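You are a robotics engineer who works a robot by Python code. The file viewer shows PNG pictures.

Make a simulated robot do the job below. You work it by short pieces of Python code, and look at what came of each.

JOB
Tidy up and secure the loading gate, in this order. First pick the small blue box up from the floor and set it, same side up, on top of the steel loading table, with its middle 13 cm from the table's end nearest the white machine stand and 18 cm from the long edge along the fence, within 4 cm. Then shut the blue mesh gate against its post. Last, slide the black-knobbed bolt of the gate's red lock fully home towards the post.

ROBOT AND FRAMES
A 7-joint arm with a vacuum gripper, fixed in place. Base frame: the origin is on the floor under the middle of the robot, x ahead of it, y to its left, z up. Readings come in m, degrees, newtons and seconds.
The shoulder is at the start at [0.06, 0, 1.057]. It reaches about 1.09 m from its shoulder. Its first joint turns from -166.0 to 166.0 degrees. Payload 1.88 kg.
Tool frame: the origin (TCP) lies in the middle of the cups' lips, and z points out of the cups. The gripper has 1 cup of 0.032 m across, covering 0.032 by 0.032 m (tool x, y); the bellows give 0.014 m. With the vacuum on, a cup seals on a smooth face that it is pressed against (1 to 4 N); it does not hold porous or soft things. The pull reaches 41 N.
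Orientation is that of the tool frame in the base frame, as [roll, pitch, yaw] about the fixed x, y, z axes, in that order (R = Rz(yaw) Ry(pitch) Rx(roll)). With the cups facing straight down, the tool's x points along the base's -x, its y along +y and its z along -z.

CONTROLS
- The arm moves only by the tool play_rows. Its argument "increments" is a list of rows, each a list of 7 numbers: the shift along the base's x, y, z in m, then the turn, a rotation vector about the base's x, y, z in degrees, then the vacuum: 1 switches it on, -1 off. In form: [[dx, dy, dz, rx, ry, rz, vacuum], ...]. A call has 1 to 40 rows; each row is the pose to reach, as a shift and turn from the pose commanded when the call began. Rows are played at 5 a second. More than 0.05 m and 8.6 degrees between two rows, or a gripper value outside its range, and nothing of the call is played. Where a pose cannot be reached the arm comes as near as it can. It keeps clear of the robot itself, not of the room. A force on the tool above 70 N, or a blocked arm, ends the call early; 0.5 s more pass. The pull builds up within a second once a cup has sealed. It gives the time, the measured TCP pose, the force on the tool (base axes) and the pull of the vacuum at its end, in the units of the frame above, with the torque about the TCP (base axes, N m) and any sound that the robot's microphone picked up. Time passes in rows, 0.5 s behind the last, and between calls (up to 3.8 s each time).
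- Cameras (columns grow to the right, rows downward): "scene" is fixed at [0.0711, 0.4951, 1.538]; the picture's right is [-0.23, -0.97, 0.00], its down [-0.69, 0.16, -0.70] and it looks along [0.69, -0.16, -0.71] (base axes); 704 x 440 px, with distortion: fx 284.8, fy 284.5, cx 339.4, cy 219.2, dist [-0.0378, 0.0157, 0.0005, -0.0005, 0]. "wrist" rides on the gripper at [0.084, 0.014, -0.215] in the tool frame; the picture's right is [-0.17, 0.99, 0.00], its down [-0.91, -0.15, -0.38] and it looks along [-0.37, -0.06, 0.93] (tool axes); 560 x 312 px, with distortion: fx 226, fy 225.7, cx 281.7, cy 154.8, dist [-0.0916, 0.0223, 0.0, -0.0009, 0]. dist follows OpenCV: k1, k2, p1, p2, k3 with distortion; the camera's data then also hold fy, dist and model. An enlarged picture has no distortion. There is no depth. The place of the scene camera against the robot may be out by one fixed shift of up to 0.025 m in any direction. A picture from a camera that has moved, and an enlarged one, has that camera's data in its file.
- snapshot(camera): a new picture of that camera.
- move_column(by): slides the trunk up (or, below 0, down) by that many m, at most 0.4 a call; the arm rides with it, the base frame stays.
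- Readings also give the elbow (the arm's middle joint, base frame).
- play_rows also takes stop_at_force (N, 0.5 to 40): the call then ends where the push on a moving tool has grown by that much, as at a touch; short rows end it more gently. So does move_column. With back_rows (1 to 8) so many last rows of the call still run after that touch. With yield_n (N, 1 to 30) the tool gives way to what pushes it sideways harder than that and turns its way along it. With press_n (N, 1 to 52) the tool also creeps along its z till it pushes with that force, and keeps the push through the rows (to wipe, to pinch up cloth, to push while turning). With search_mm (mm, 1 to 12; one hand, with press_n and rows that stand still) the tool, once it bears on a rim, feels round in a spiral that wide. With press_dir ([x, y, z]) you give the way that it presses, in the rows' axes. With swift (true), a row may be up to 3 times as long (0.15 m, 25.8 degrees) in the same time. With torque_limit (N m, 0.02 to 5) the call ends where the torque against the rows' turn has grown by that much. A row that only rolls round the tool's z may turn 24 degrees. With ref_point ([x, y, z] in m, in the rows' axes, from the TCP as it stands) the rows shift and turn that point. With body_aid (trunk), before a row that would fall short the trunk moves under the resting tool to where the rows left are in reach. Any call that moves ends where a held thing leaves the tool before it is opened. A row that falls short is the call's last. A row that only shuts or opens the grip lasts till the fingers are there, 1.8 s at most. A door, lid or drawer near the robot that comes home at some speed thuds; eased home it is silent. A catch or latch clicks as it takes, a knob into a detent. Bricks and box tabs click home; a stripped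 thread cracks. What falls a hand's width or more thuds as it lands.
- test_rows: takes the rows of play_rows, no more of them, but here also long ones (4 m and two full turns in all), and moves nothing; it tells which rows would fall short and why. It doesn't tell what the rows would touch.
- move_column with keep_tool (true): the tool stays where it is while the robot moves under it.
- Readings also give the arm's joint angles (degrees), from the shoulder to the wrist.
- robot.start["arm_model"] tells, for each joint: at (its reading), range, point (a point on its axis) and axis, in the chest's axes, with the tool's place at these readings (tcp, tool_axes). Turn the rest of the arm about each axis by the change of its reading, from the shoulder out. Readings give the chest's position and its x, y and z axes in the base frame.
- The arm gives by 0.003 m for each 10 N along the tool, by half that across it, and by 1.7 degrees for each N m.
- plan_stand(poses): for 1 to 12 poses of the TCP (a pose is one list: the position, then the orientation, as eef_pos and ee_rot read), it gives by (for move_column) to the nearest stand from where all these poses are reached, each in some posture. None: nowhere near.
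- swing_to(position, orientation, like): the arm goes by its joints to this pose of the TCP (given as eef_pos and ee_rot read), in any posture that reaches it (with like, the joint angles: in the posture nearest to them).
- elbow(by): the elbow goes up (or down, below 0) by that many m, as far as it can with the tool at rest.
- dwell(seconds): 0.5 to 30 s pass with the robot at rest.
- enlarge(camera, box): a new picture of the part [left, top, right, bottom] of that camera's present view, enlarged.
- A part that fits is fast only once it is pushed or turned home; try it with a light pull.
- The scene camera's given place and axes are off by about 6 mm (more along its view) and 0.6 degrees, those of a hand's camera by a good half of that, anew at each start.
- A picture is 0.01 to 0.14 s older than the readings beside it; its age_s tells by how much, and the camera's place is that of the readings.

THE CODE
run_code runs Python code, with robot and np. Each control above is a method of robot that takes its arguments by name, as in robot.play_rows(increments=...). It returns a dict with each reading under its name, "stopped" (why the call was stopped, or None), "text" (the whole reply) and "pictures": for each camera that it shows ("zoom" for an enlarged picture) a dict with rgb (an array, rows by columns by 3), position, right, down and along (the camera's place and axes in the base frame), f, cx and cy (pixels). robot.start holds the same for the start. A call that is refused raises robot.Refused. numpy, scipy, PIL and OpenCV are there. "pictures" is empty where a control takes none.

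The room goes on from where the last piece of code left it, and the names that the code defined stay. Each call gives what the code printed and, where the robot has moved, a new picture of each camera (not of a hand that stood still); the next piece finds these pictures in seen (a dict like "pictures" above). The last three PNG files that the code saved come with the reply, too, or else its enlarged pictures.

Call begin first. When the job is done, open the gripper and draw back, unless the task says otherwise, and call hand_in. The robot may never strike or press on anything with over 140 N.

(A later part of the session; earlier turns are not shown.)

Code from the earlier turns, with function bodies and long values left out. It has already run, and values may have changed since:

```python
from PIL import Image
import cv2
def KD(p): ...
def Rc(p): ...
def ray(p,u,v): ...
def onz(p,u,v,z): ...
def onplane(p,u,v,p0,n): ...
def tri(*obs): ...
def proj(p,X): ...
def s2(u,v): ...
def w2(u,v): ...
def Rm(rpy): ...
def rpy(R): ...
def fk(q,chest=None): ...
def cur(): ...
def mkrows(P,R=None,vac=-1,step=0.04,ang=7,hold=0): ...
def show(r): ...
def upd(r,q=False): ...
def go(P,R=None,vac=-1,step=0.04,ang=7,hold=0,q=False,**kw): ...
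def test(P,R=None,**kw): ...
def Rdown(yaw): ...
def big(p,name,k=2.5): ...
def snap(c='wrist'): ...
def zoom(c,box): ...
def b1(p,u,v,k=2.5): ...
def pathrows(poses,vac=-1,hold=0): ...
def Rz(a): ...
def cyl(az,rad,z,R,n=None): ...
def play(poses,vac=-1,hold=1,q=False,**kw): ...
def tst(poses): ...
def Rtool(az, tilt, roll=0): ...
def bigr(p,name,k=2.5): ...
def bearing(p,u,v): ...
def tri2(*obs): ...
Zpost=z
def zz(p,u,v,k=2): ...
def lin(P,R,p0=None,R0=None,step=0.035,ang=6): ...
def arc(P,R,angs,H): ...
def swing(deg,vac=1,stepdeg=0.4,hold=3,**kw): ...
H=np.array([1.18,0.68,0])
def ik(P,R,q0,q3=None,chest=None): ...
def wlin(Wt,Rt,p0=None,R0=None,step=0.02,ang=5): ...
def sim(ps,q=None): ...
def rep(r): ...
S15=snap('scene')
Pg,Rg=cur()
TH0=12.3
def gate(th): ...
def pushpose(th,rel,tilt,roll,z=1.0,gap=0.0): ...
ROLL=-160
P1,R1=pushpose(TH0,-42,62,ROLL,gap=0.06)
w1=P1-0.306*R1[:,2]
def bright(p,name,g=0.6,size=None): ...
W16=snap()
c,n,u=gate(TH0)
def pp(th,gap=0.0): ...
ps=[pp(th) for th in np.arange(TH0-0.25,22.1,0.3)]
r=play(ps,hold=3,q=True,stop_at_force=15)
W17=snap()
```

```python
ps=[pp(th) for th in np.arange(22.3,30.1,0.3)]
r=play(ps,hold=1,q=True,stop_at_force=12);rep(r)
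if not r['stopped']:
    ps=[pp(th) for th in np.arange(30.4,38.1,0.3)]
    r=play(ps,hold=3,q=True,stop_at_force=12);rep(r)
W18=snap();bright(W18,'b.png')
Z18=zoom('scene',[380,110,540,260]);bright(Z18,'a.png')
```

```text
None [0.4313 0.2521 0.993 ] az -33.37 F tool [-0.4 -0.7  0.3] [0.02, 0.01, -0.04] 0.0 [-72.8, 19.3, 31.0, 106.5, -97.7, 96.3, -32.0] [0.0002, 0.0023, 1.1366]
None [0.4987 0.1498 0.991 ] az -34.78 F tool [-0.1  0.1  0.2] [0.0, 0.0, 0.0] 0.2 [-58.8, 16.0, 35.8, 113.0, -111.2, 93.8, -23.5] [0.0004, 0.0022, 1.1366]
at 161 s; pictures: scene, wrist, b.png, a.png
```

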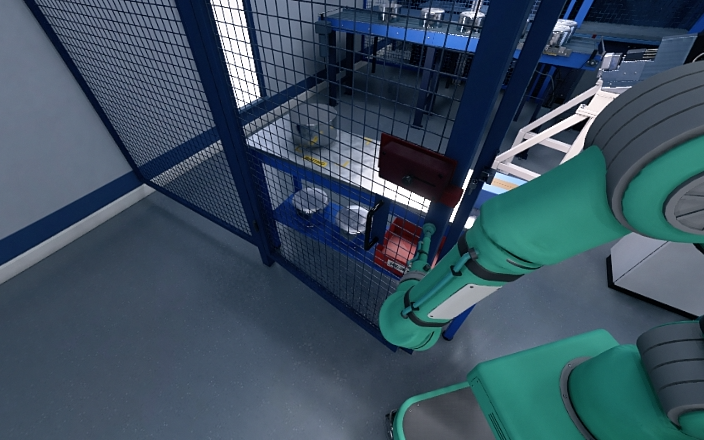

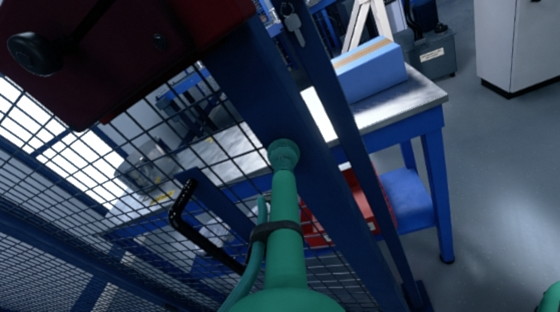

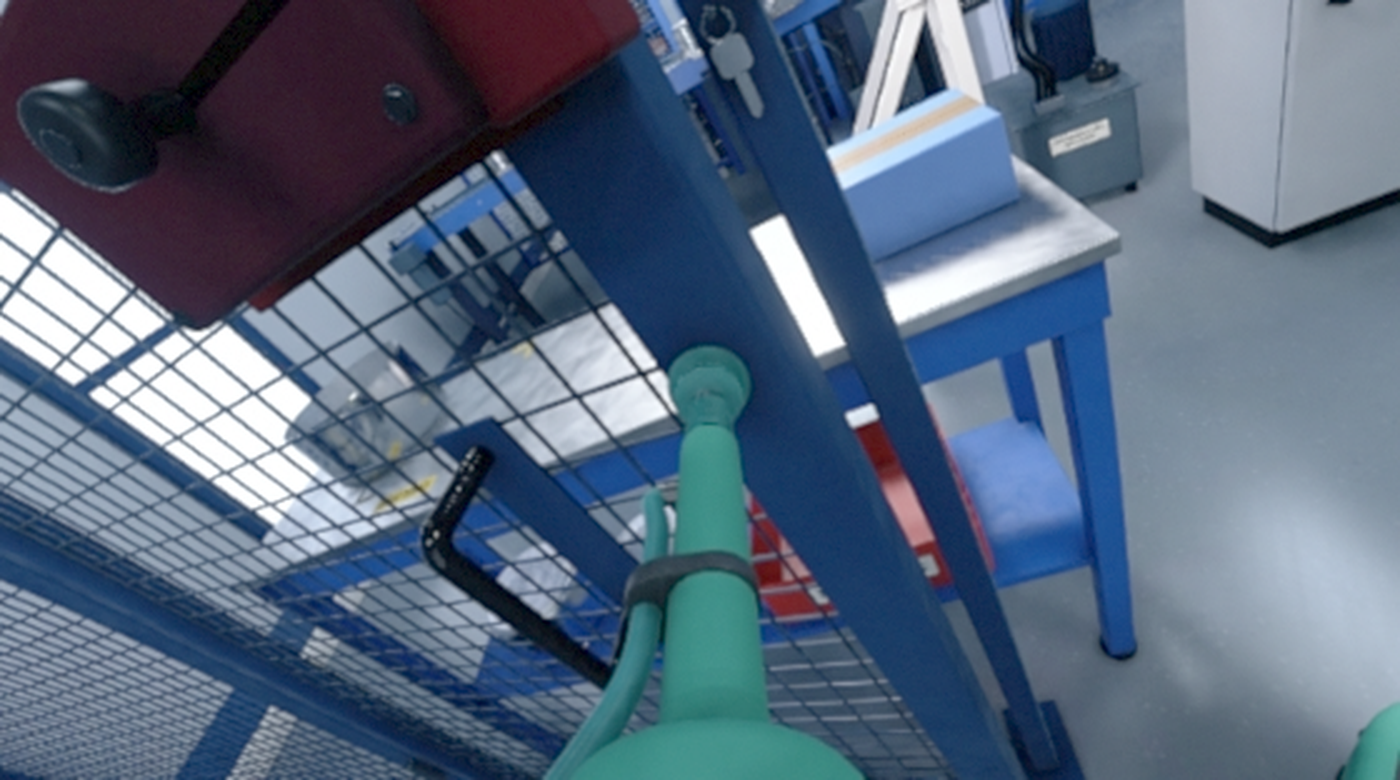

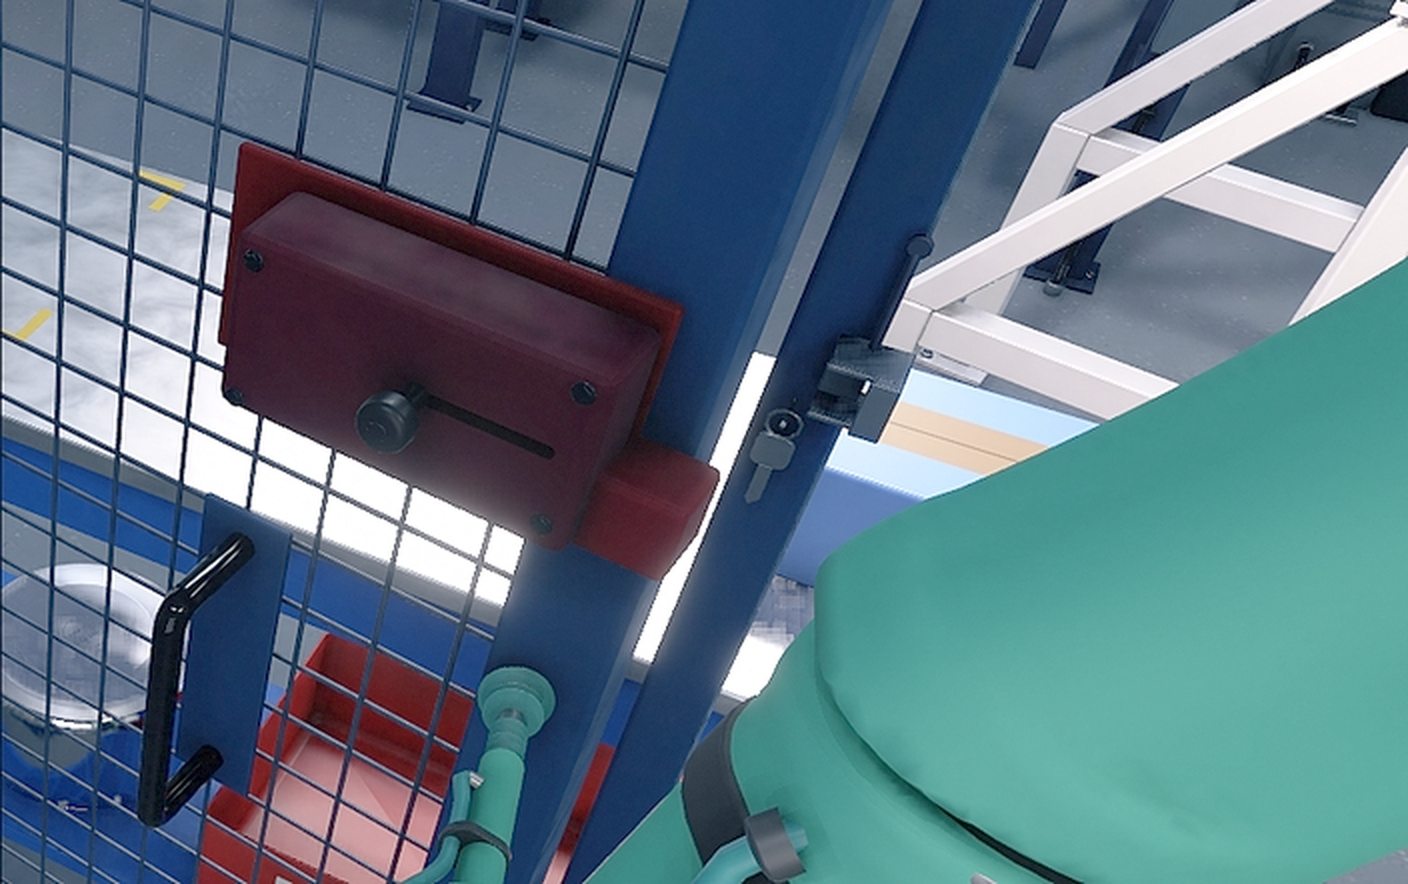

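```python
ps=[pp(th) for th in np.arange(38.2,42.1,0.2)]
r=play(ps,hold=3,q=True,stop_at_force=6);rep(r)
W19=snap();bright(W19,'b.png')
Z19=zoom('scene',[410,130,520,230]);bright(Z19,'a.png')
```

```text
None [0.5387 0.1012 0.9899] az -35.8 F tool [ 0.2  0.1 -0. ] [0.0, -0.01, 0.01] 0.1 [-49.8, 16.9, 37.6, 113.1, -120.6, 94.6, -21.1] [0.0005, 0.0021, 1.1366]
at 166 s; pictures: scene, wrist, b.png, a.png
```

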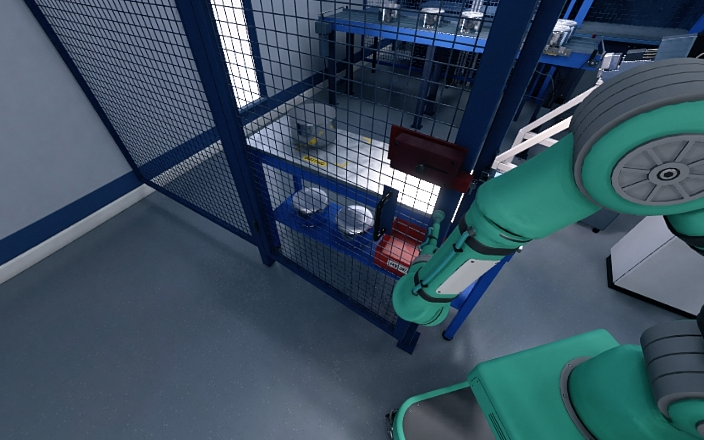

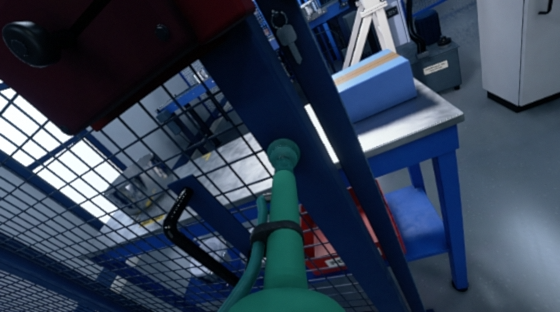

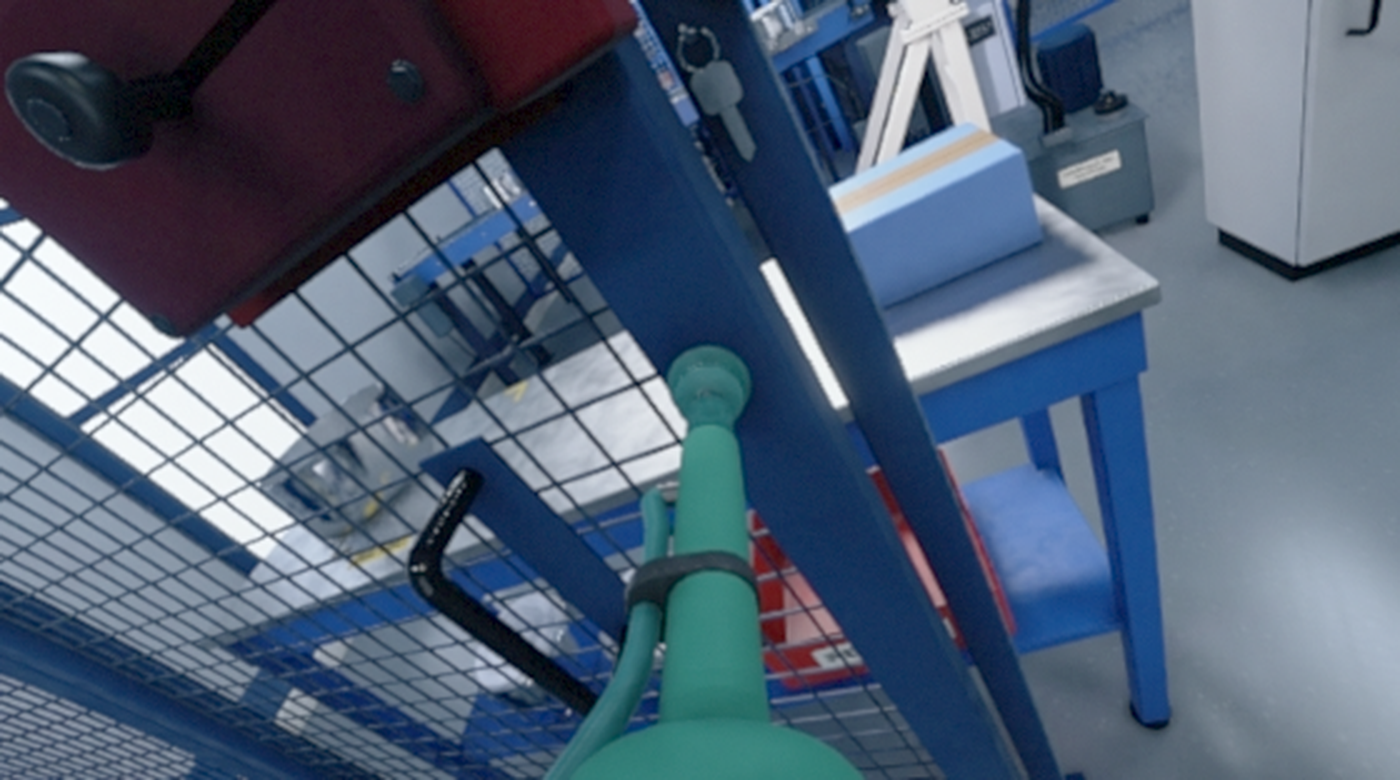

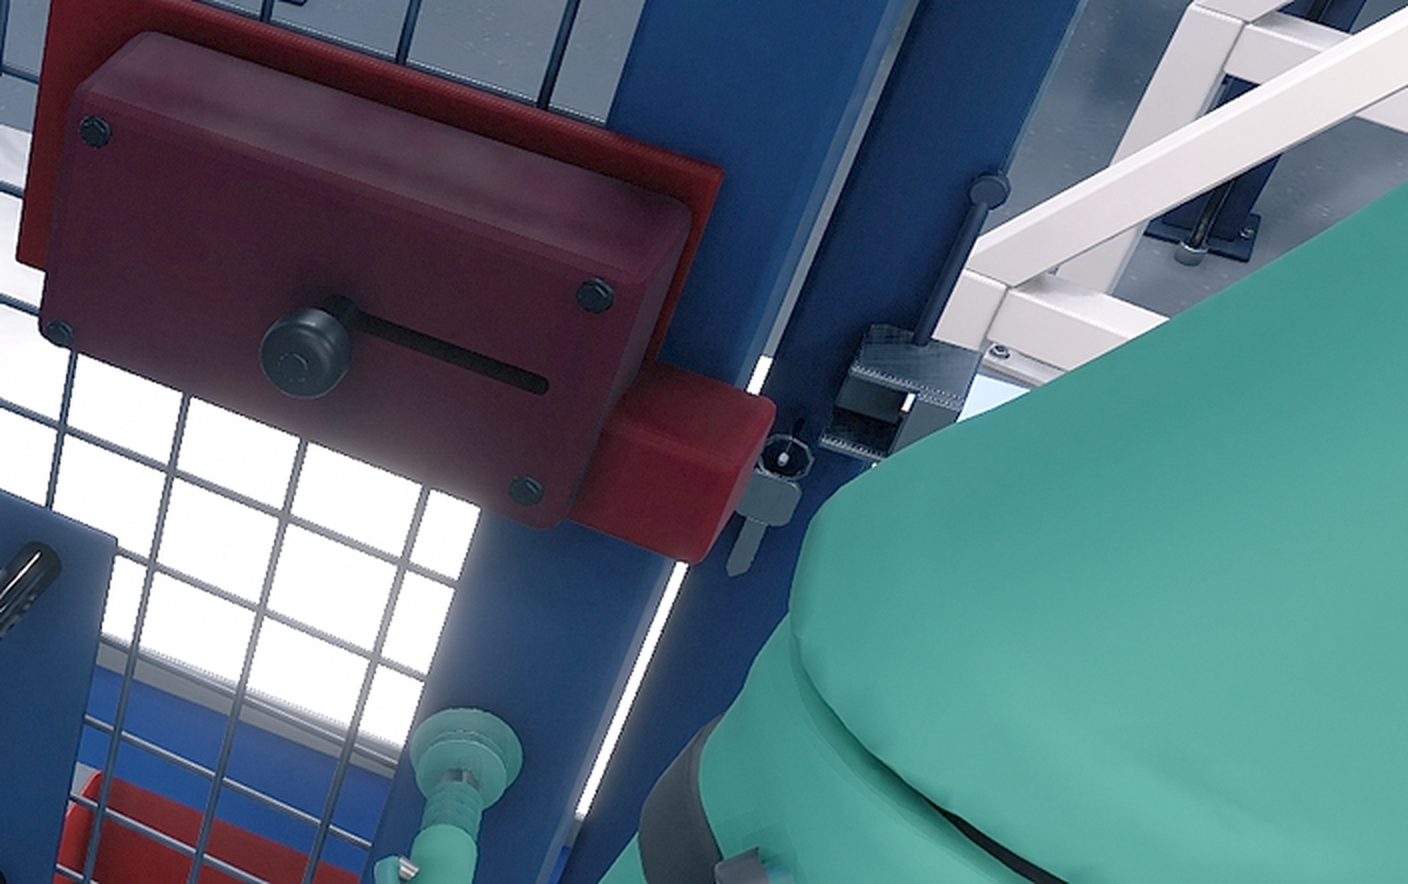

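```python
ps=[pp(th) for th in np.arange(42.2,47.5,0.14)]
print(len(ps))
r=play(ps,hold=0,q=True,stop_at_force=5);print(r['text'])
r=upd(robot.dwell(seconds=1.0),True);rep(r)
W20=snap();bright(W20,'b.png')
Z20=zoom('scene',[410,130,520,230]);bright(Z20,'a.png')
```

```text
38
clock: 173.9
eef_pos: [0.5884, 0.0537, 0.9877]
ee_rot: [-109.6, -68.9, -108.1]
contact_force: [-2.3, 3.7, 1.2]
moment: [-0.02, 0.02, -0.04]
pull: 0.1
joint angles: [-39.3, 19.3, 39.1, 110.8, -132.0, 96.6, -19.8]
elbow: [0.2564, 0.1632, 1.3931]
joints allow a turn about the tool's z of: [200.0, -150.0]
trunk travel left (down, up): [-0.58, 0.01]
chest position: [0.0005, 0.0023, 1.1366]
chest axes: [[1.0, -0.0001, -0.0001], [0.0001, 1.0, -0.0011], [0.0001, 0.0011, 1.0]]
stops so far: 4
stopped in row 35: the force on the tool changed by as much as was asked; the commanded pose now lies on the row's line, as far along as the tool got
None [0.5885 0.0536 0.9877] az -36.38 F tool [-1.1 -1.6 -3.6] [-0.03, -0.02, -0.11] 0.1 [-39.3, 19.3, 39.2, 110.8, -132.1, 96.6, -19.8] [0.0005, 0.0023, 1.1366]
at 175 s; pictures: scene, wrist, b.png, a.png
```

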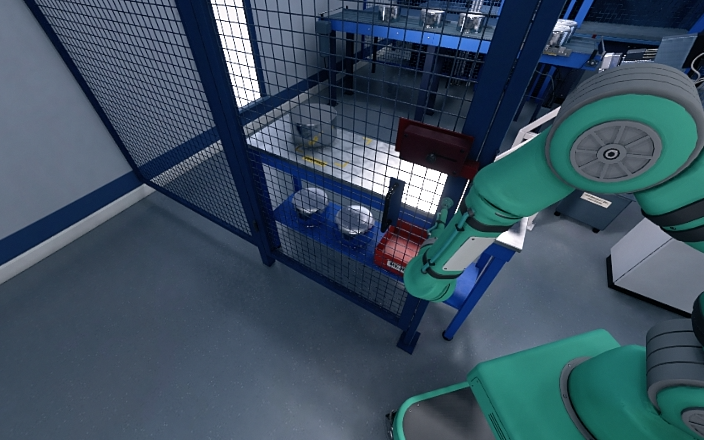

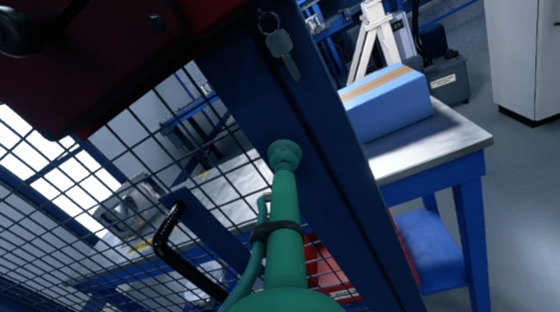

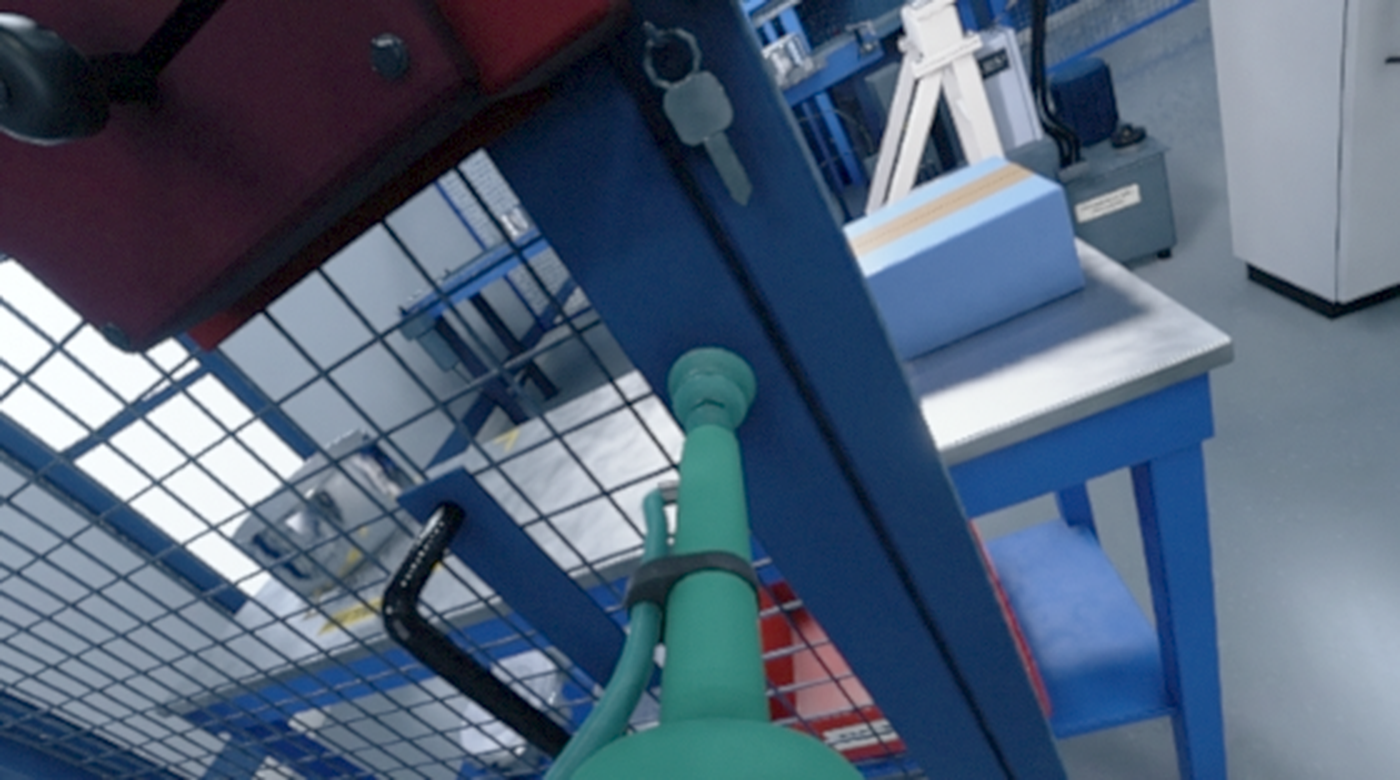

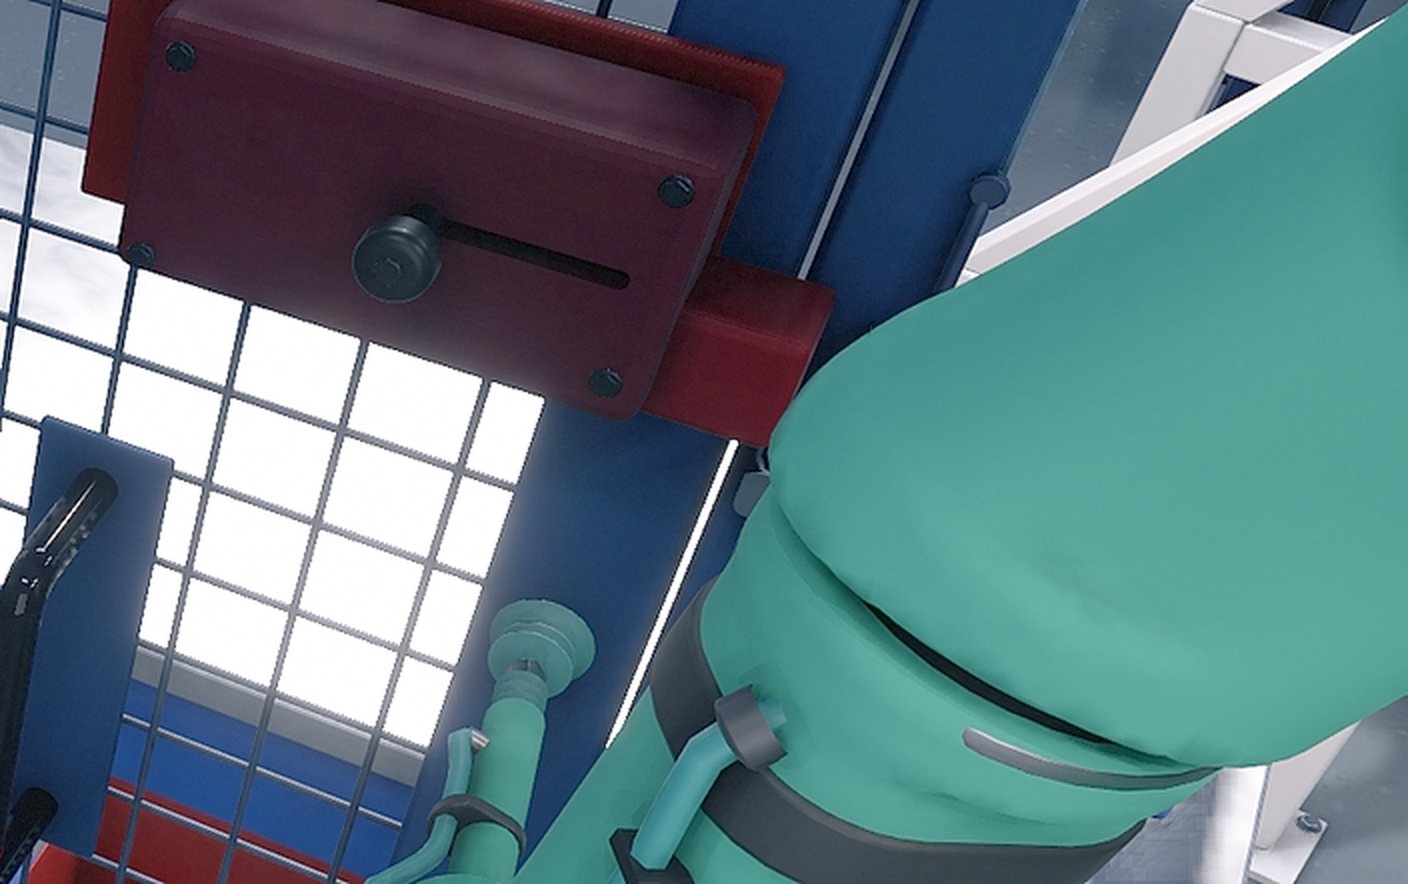

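```python
p,R=cur();c,n,u=gate(46.5)
for i in range(3):
    r=upd(robot.play_rows(increments=[list(-0.0015*n)+[0,0,0,-1]]*4),True);F=rep(r);print(F@n)
    if F@n>11: break
Z21=zoom('scene',[410,130,520,230])
p,R=cur();Pclosed=p.copy()
r=go(p+0.05*n,None,step=0.004,hold=3,q=True);rep(r)
Z22=zoom('scene',[410,130,520,230]);bright(Z22,'a.png')
def shift(a,b,box):
    x0,y0,x1,y1=box
    A=cv2.cvtColor(a['rgb'],cv2.COLOR_RGB2GRAY).astype(np.float32)[y0:y1,x0:x1];B=cv2.cvtColor(b['rgb'],cv2.COLOR_RGB2GRAY).astype(np.float32)[y0:y1,x0:x1]
    return cv2.phaseCorrelate(A,B,cv2.createHanningWindow((x1-x0,y1-y0),cv2.CV_32F))
print(shift(Z20,Z21,(30,0,330,220)),shift(Z21,Z22,(30,0,330,220)))
```

```text
None [0.5896 0.0524 0.9877] az -36.38 F tool [-1.  -1.1 -3.8] [-0.03, -0.04, -0.03] 0.0 [-39.1, 19.4, 39.2, 110.7, -132.3, 96.5, -19.8] [0.0004, 0.0023, 1.1366]
4.001883064930088
None [0.5883 0.0511 0.9879] az -36.38 F tool [-2.2 -1.8 -4.8] [-0.05, -0.01, -0.1] 0.1 [-39.0, 19.4, 39.2, 110.7, -132.4, 96.5, -19.8] [0.0005, 0.0024, 1.1366]
5.186743546383299
None [0.5896 0.0491 0.9881] az -36.3 F tool [-3.3 -1.3 -5.1] [-0.05, -0.09, -0.07] 0.0 [-38.8, 19.3, 39.2, 110.7, -132.6, 96.5, -19.8] [0.0005, 0.0024, 1.1366]
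5.636325441057334
None [0.5556 0.0824 0.988 ] az -36.27 F tool [ 0.  -0.1 -0.1] [-0.03, 0.02, -0.01] 0.0 [-46.3, 19.0, 39.2, 111.4, -126.1, 98.3, -20.4] [0.0006, 0.0021, 1.1366]
((-0.028967195015098923, 0.5009708656703395), 0.9894198079992224) ((0.011853094166099254, 0.5049597579194085), 0.9828758717854817)
at 181 s; pictures: scene, wrist, a.png
```

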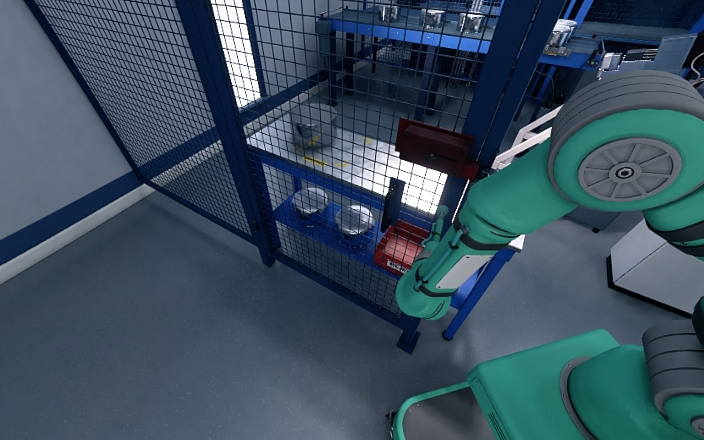

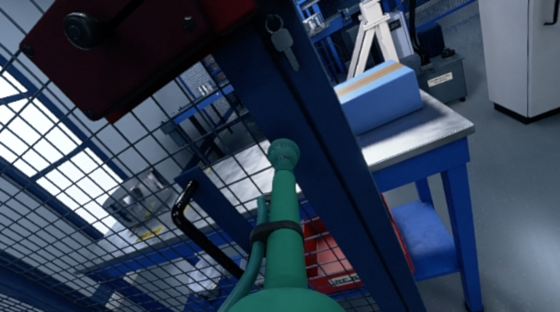

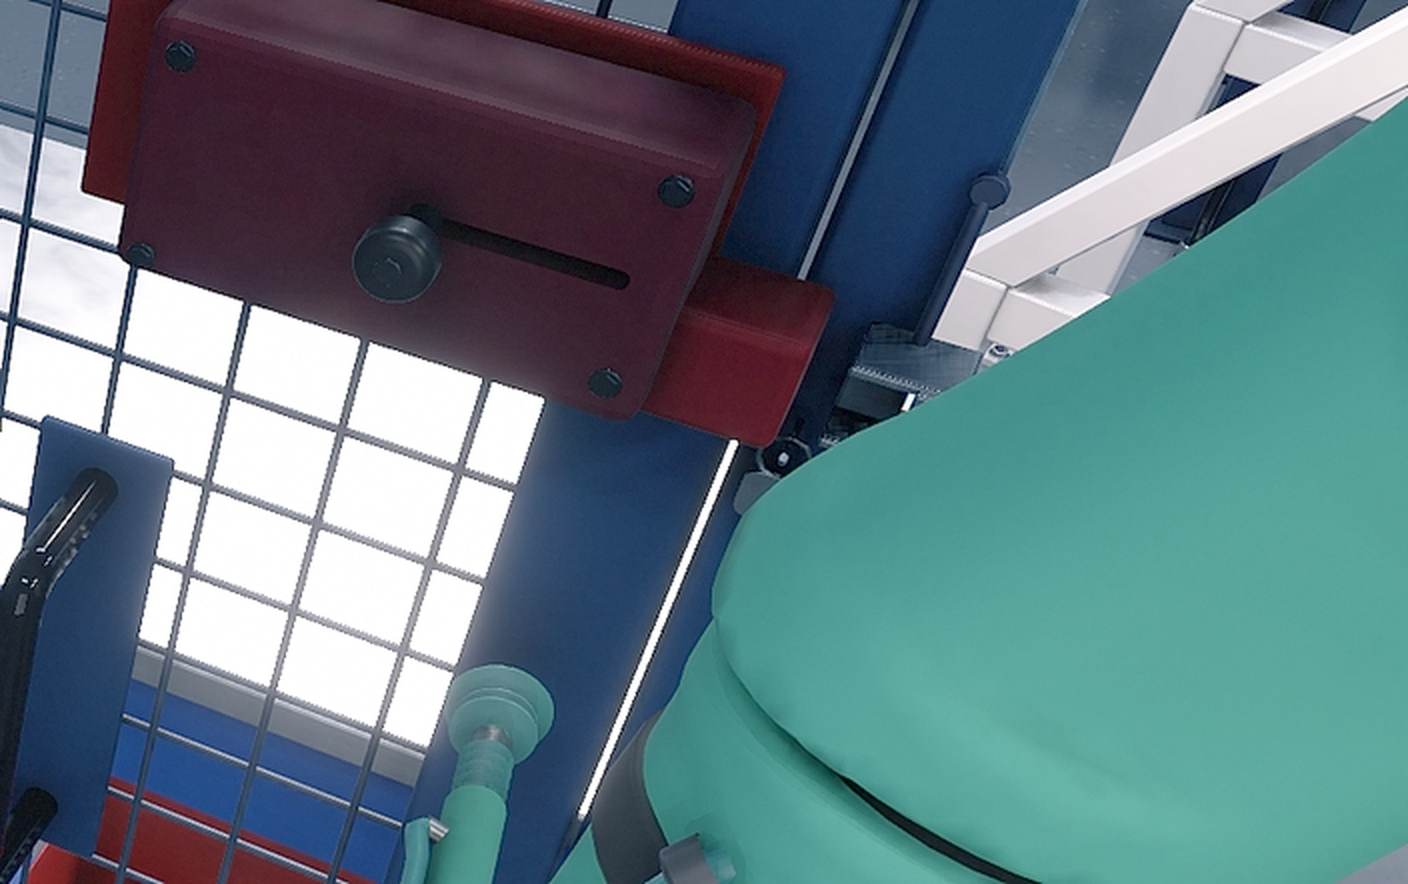

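```python
Zs=Z22
Wa=snap()
print('knob',tri(zz(Zs,391,267),(Wa,78,33)))
p,R=cur();w=p-0.306*R[:,2];print(w)
Rv=Rtool(-38,82,-175)
ps=wlin([0.27,0.36,1.06],R,step=0.02)
ps+=wlin([0.27,0.40,1.17],Rv,*ps[-1],step=0.02)
tst(ps)
r=play(ps,hold=2)
Wb=snap();bright(Wb,'b.png')
Zb=zoom('wrist',[200,60,420,190]);bright(Zb,'a.png')
```

```text
knob (array([0.582 , 0.1558, 1.1605]), [0.0003, 0.0003])
[0.3107 0.2621 1.0249]
every row is in reach
{'stopped': None, 'clock': 184.1, 'eef_pos': [0.5065, 0.2145, 1.1271], 'ee_rot': [-148.0, -80.6, -70.4], 'contact_force': [0.2, 0.1, -0.5], 'moment': [0.03, 0.04, -0.01], 'pull': 0.1, 'joint angles': [-62.4, 13.8, 23.9, 107.5, -111.7, 108.6, -64.0], 'elbow': [0.1518, 0.1762, 1.4631], 'trunk travel left (down, up)': [-0.58, 0.01]}
['mean force: [-0.03, 0.09, 0.16]', "joints allow a turn about the tool's z of: [250.0, -110.0]", 'stops so far: 4']
at 184 s; pictures: scene, wrist, b.png, a.png
```

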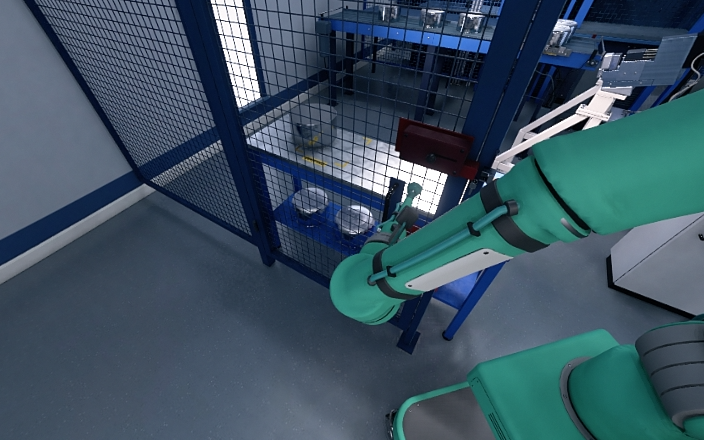

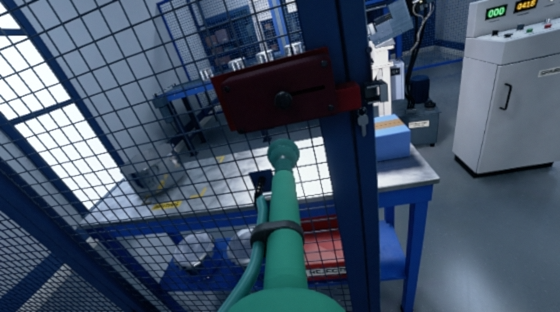

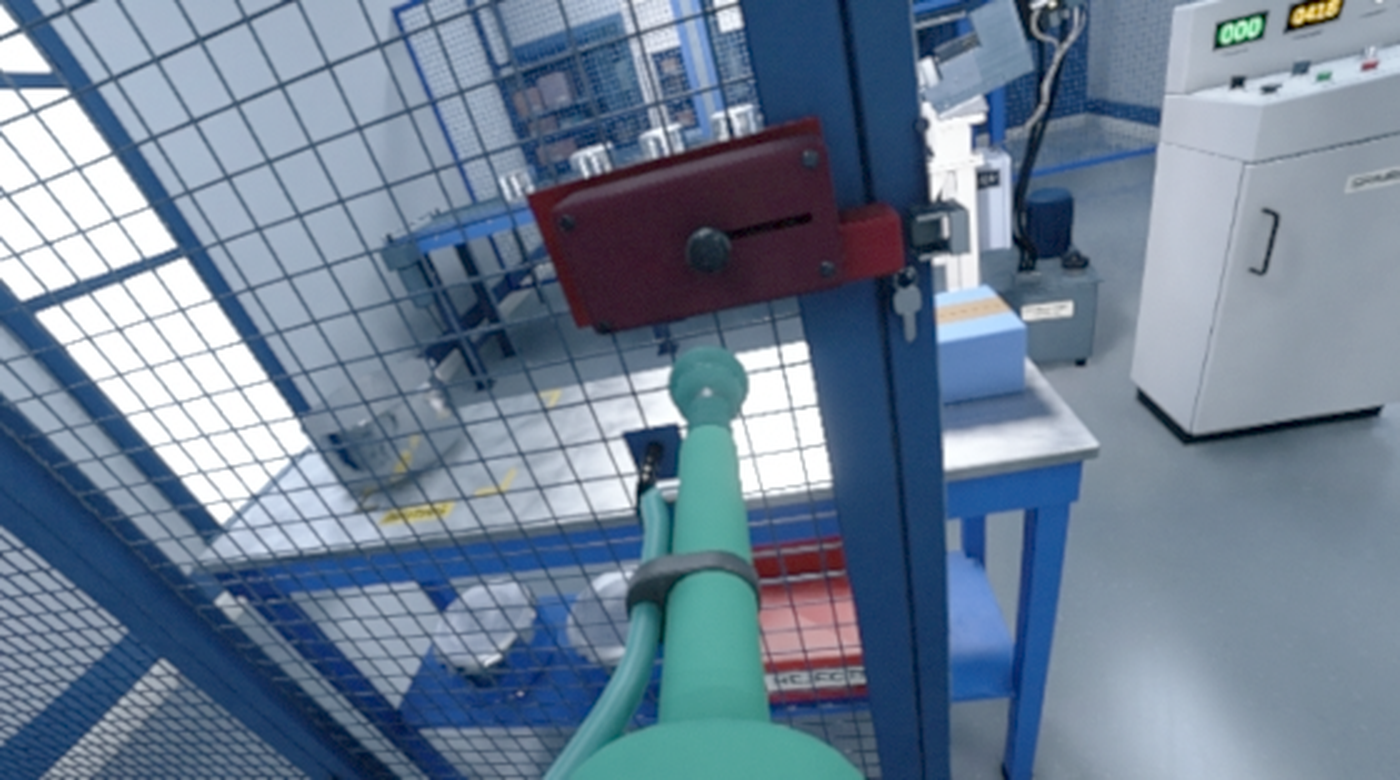

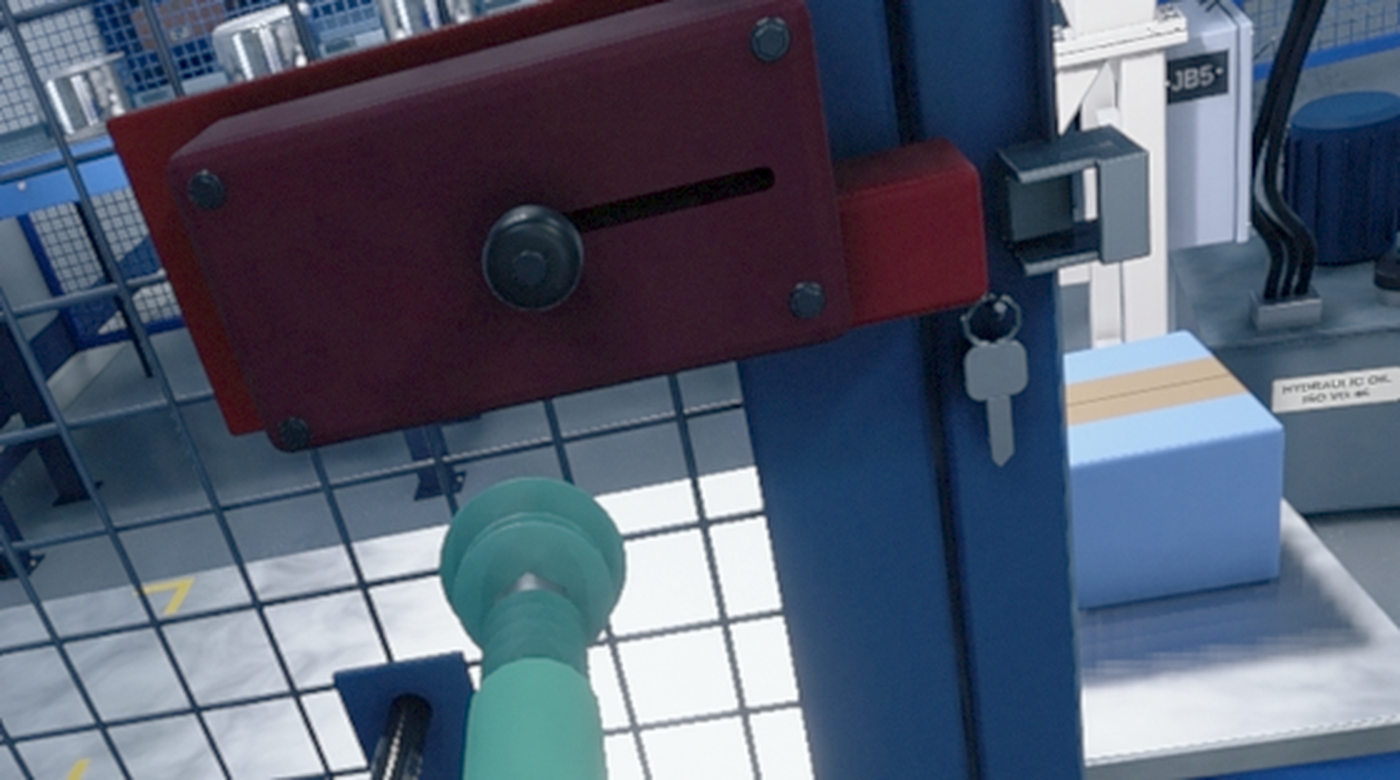

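```python
bright(Wa,'a.png')
pts={'knob':[zz(Zs,391,267),b1(Zb,529,268)],
'scrTL':[zz(Zs,180,56),b1(Zb,205,189)],
'scrTR':[zz(Zs,677,191),b1(Zb,770,38)],
'scrBR':[zz(Zs,605,383),b1(Zb,806,301),b1(Wa,472,56)],
'scrBL':[zz(Zs,139,254),b1(Zb,293,434),b1(Wa,68,133)],
'slotend':[zz(Zs,630,282),b1(Zb,775,177)],
'keytip':[zz(Z19,735,576),b1(Zb,1001,466),b1(Wa,742,180)],
'keeper':[zz(Zpost,845,445),b1(Zb,1148,152)]}
P3={}
for k,v in pts.items():
    X,e=tri(*v);P3[k]=X;print(k,X,e)
print(tri(b1(Zb,529,268),(Wa,78,33)),tri(b1(Zb,806,301),b1(Wa,472,56)))
U=P3['scrTL']-P3['scrTR']+P3['scrBL']-P3['scrBR'];print(U/np.linalg.norm(U),np.degrees(np.arctan2(U[1],U[0])))
u=Rz(45.5)@[1,0,0];n=Rz(45.5)@[0,1,0]
for k,X in P3.items(): print(k,round((X-P3['knob'])@u,4),round((X-P3['knob'])@n,4),round(X[2],4))
print('knob dia',np.linalg.norm(onplane(*b1(Zb,483,258),P3['knob']-0.006*n,n)-onplane(*b1(Zb,583,256),P3['knob']-0.006*n,n)))
```

```text
knob [0.5964 0.1391 1.146 ] [0.0063, 0.0063]
scrTL [0.6744 0.1778 1.1769] [0.0041, 0.0041]
scrTR [0.5525 0.0898 1.187 ] [0.0076, 0.0076]
scrBR [0.551  0.0921 1.126 ] [0.0082, 0.0079, 0.0008]
scrBL [0.5991 0.2058 1.1531] [0.0157, 0.019, 0.0216]
slotend [0.5573 0.0903 1.1554] [0.0079, 0.0079]
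keytip [0.5433 0.0293 1.0483] [0.0091, 0.008, 0.0015]
keeper [0.4995 0.0249 1.1429] [0.0089, 0.0089]
(array([0.5637, 0.1561, 1.1552]), [0.0011, 0.0011]) (array([0.5399, 0.0954, 1.1247]), [0.0008, 0.0008])
[0.643  0.7632 0.0641] 49.88588780405556
knob 0.0 0.0 1.146
scrTL 0.0822 -0.0285 1.1769
scrTR -0.0659 -0.0032 1.187
scrBR -0.0653 -0.0005 1.126
scrBL 0.0495 0.0449 1.1531
slotend -0.0622 -0.0063 1.1554
keytip -0.1155 -0.039 1.0483
keeper -0.1493 -0.0109 1.1429
knob dia 0.025524096567903904
at 184 s; pictures: a.png
```

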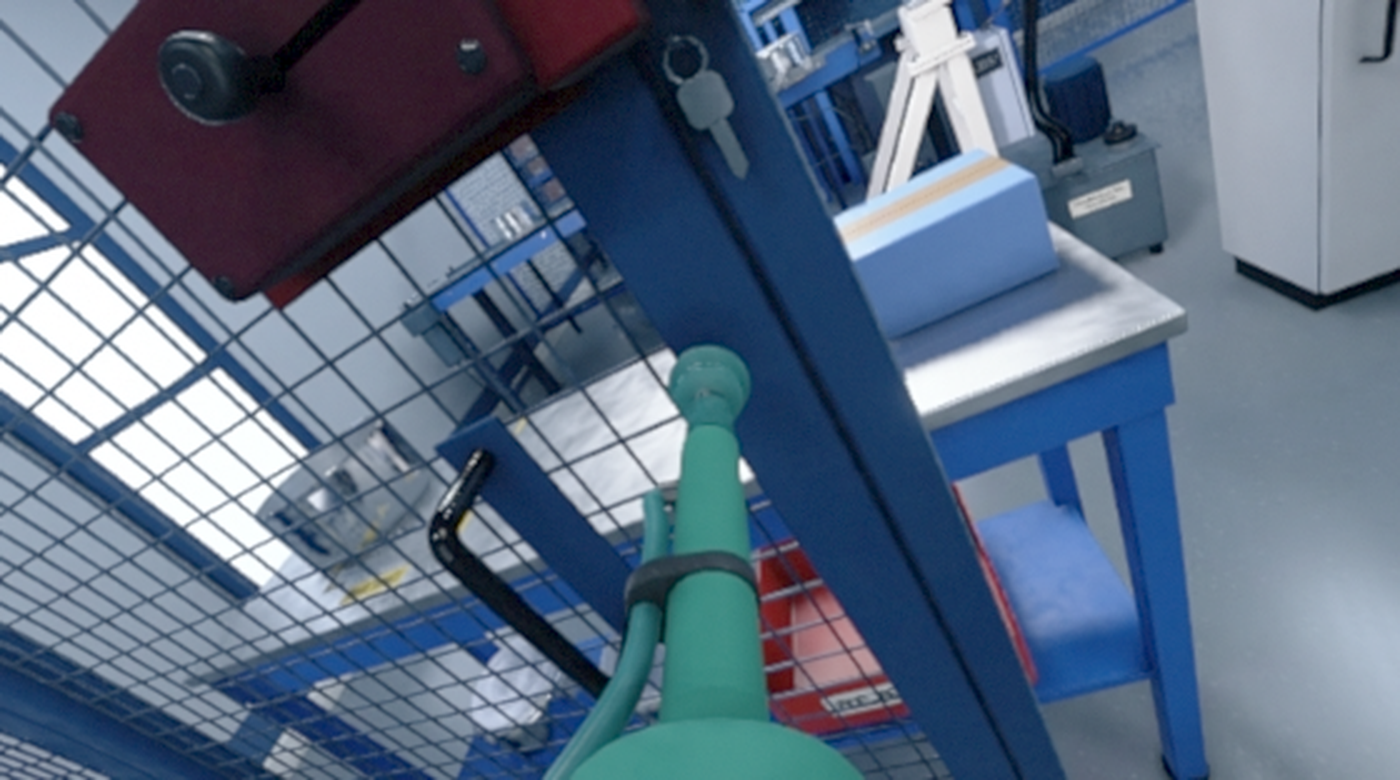

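```python
Rv2=Rtool(-62,80,-175)
ps=wlin([0.43,0.47,1.17],Rv2,step=0.02);tst(ps)
print([(round((P-[0.564,0.156,0])@n,3)) for P,_ in ps])
r=play(ps,hold=2)
Wc=snap();bright(Wc,'b.png')
c_=proj(Wc,[0.564,0.156,1.155])[0];print(c_)
Zc=zoom('wrist',[c_[0]-100,c_[1]-60,c_[0]+130,c_[1]+70]);bright(Zc,'a.png')
```

```text
every row is in reach
[np.float64(0.073), np.float64(0.066), np.float64(0.058), np.float64(0.052), np.float64(0.046), np.float64(0.04), np.float64(0.036), np.float64(0.032), np.float64(0.028)]
{'stopped': None, 'clock': 187.0, 'eef_pos': [0.5715, 0.2022, 1.1167], 'ee_rot': [-154.6, -79.3, -87.7], 'contact_force': [-0.8, 0.0, -0.3], 'moment': [0.0, 0.0, -0.01], 'pull': 0.1, 'joint angles': [-51.7, 34.1, 15.3, 83.3, -110.1, 124.4, -82.0], 'elbow': [0.2374, 0.2253, 1.4031], 'trunk travel left (down, up)': [-0.58, 0.01]}
['mean force: [0.0, 0.04, 0.12]', "joints allow a turn about the tool's z of: [290.0, -90.0]", 'stops so far: 4']
[297.1889 100.3682]
at 187 s; pictures: scene, wrist, b.png, a.png
```

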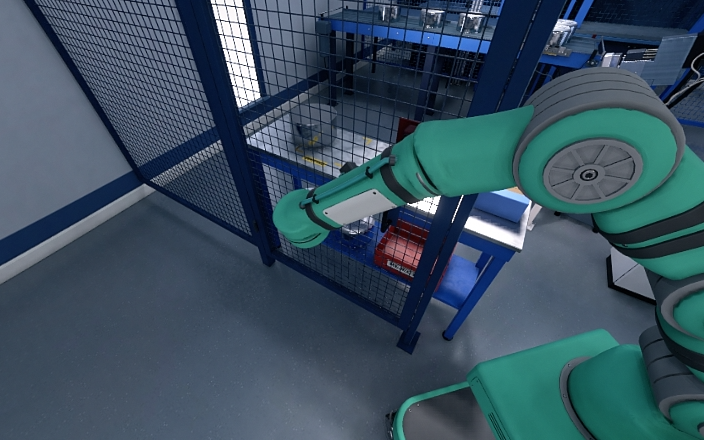

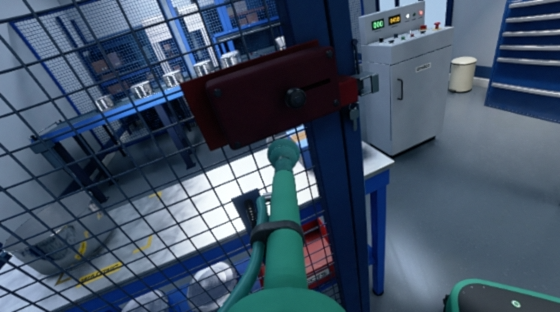

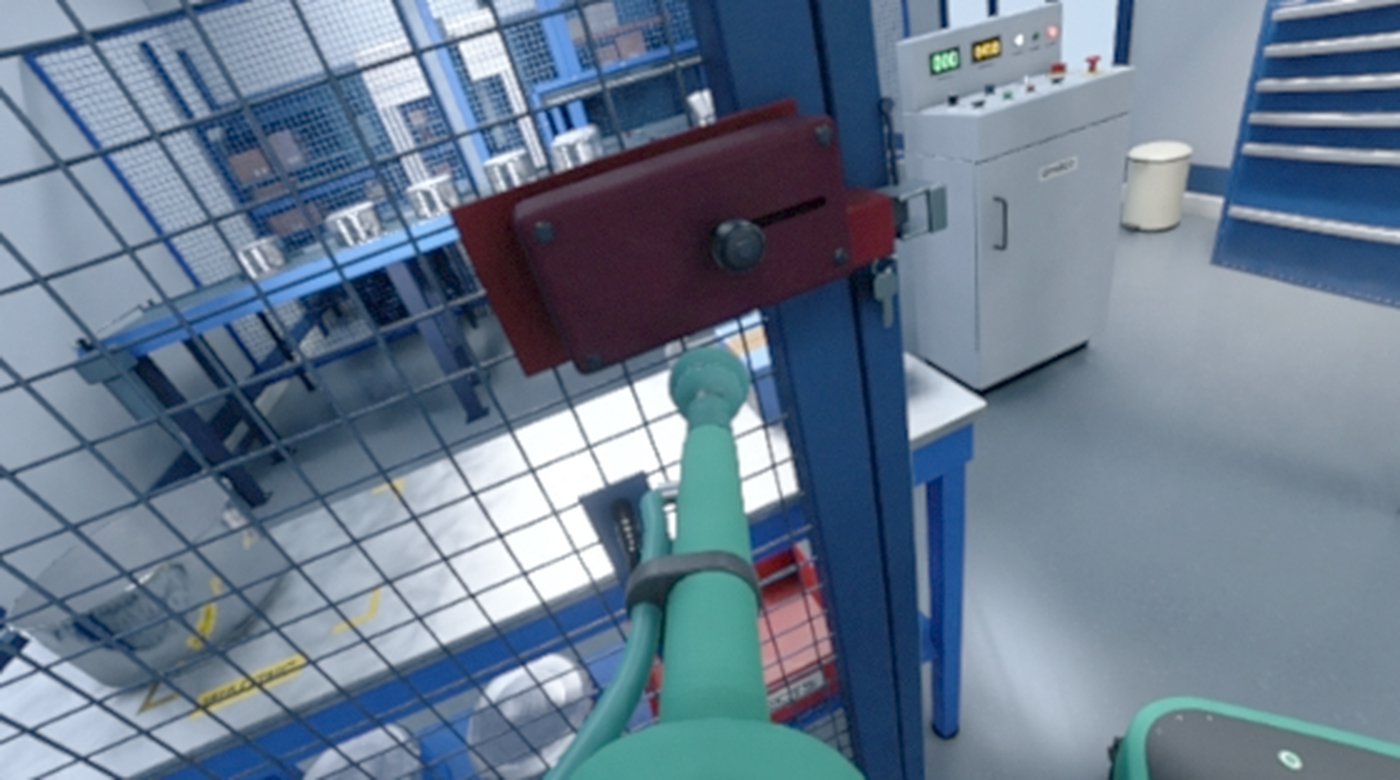

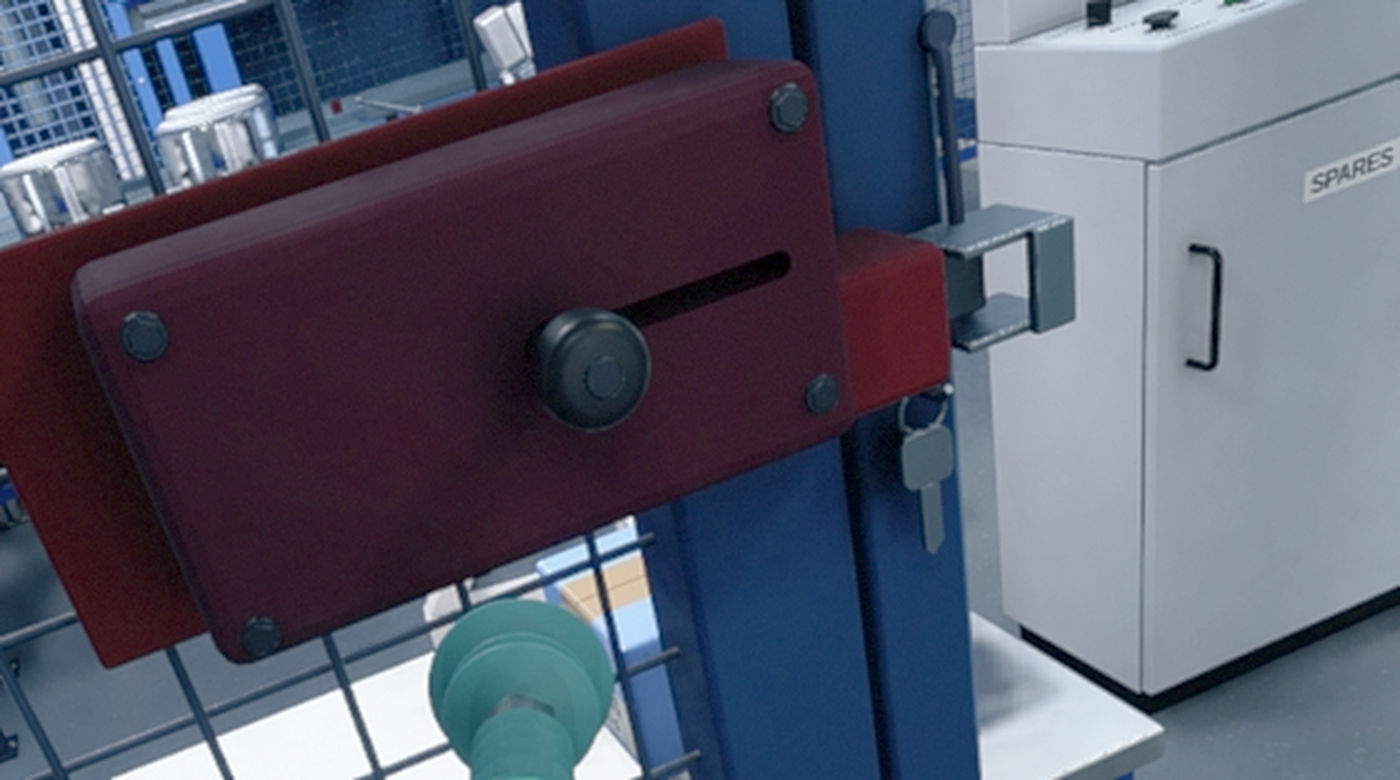

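```python
pts={'knob':[b1(Zc,604,377),b1(Zb,529,268),b1(Wa,185,82)],
'scrTL':[b1(Zc,145,336),b1(Zb,205,189),b1(Wa,68,126)],
'scrTR':[b1(Zc,789,108),b1(Zb,770,38)],
'scrBR':[b1(Zc,822,394),b1(Zb,806,301),b1(Wa,472,56)],
'scrBL':[b1(Zc,260,637),b1(Zb,293,434),b1(Wa,224,287)],
'slotend':[b1(Zc,791,262),b1(Zb,775,177)],
'keytip':[b1(Zc,934,554),b1(Zb,1001,466),b1(Wa,742,180)],
'keeper':[b1(Zc,1074,218),b1(Zb,1148,152)],
'nose':[b1(Zc,944,250),b1(Zb,976,172)]}
P3={}
for k,v in pts.items():
    X,e=tri(*v);P3[k]=X;print(k,X,e)
U=P3['scrTL']-P3['scrTR']+P3['scrBL']-P3['scrBR'];print(U/np.linalg.norm(U),np.degrees(np.arctan2(U[1],U[0])))
for k,X in P3.items(): print(k,round((X-P3['knob'])@u,4),round((X-P3['knob'])@n,4),round(X[2],4))
print('knob dia',np.linalg.norm(onplane(*b1(Zb,483,258),P3['knob']-0.006*n,n)-onplane(*b1(Zb,583,256),P3['knob']-0.006*n,n)))
for S_,nm in [(S15,'a.png')]:
    Image.fromarray((255*(S_['rgb']/255.)**0.55).astype(np.uint8)).crop((225,210,315,300)).resize((900,900),Image.LANCZOS).save(nm)
```

```text
knob [0.562  0.1577 1.156 ] [0.0003, 0.0013, 0.0014]
scrTL [0.6362 0.1908 1.1837] [0.0, 0.001, 0.0009]
scrTR [0.5409 0.0922 1.1856] [0.0003, 0.0003]
scrBR [0.5403 0.0952 1.1247] [0.0002, 0.0009, 0.0008]
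scrBL [0.6368 0.1917 1.118 ] [0.0003, 0.0007, 0.0005]
slotend [0.544  0.0941 1.155 ] [0.0003, 0.0003]
keytip [0.5316 0.0362 1.0501] [0.0004, 0.0016, 0.0017]
keeper [0.4957 0.0175 1.1351] [0.0003, 0.0003]
nose [0.5208 0.0502 1.1409] [0.0005, 0.0005]
[ 0.7006  0.7129 -0.0313] 45.49617121410648
knob 0.0 0.0 1.156
scrTL 0.0757 -0.0297 1.1837
scrTR -0.0615 -0.0309 1.1856
scrBR -0.0598 -0.0284 1.1247
scrBL 0.0766 -0.0296 1.118
slotend -0.058 -0.0318 1.155
keytip -0.108 -0.0634 1.0501
keeper -0.1464 -0.051 1.1351
nose -0.1056 -0.046 1.1409
knob dia 0.022538845344652305
at 187 s; pictures: a.png
```

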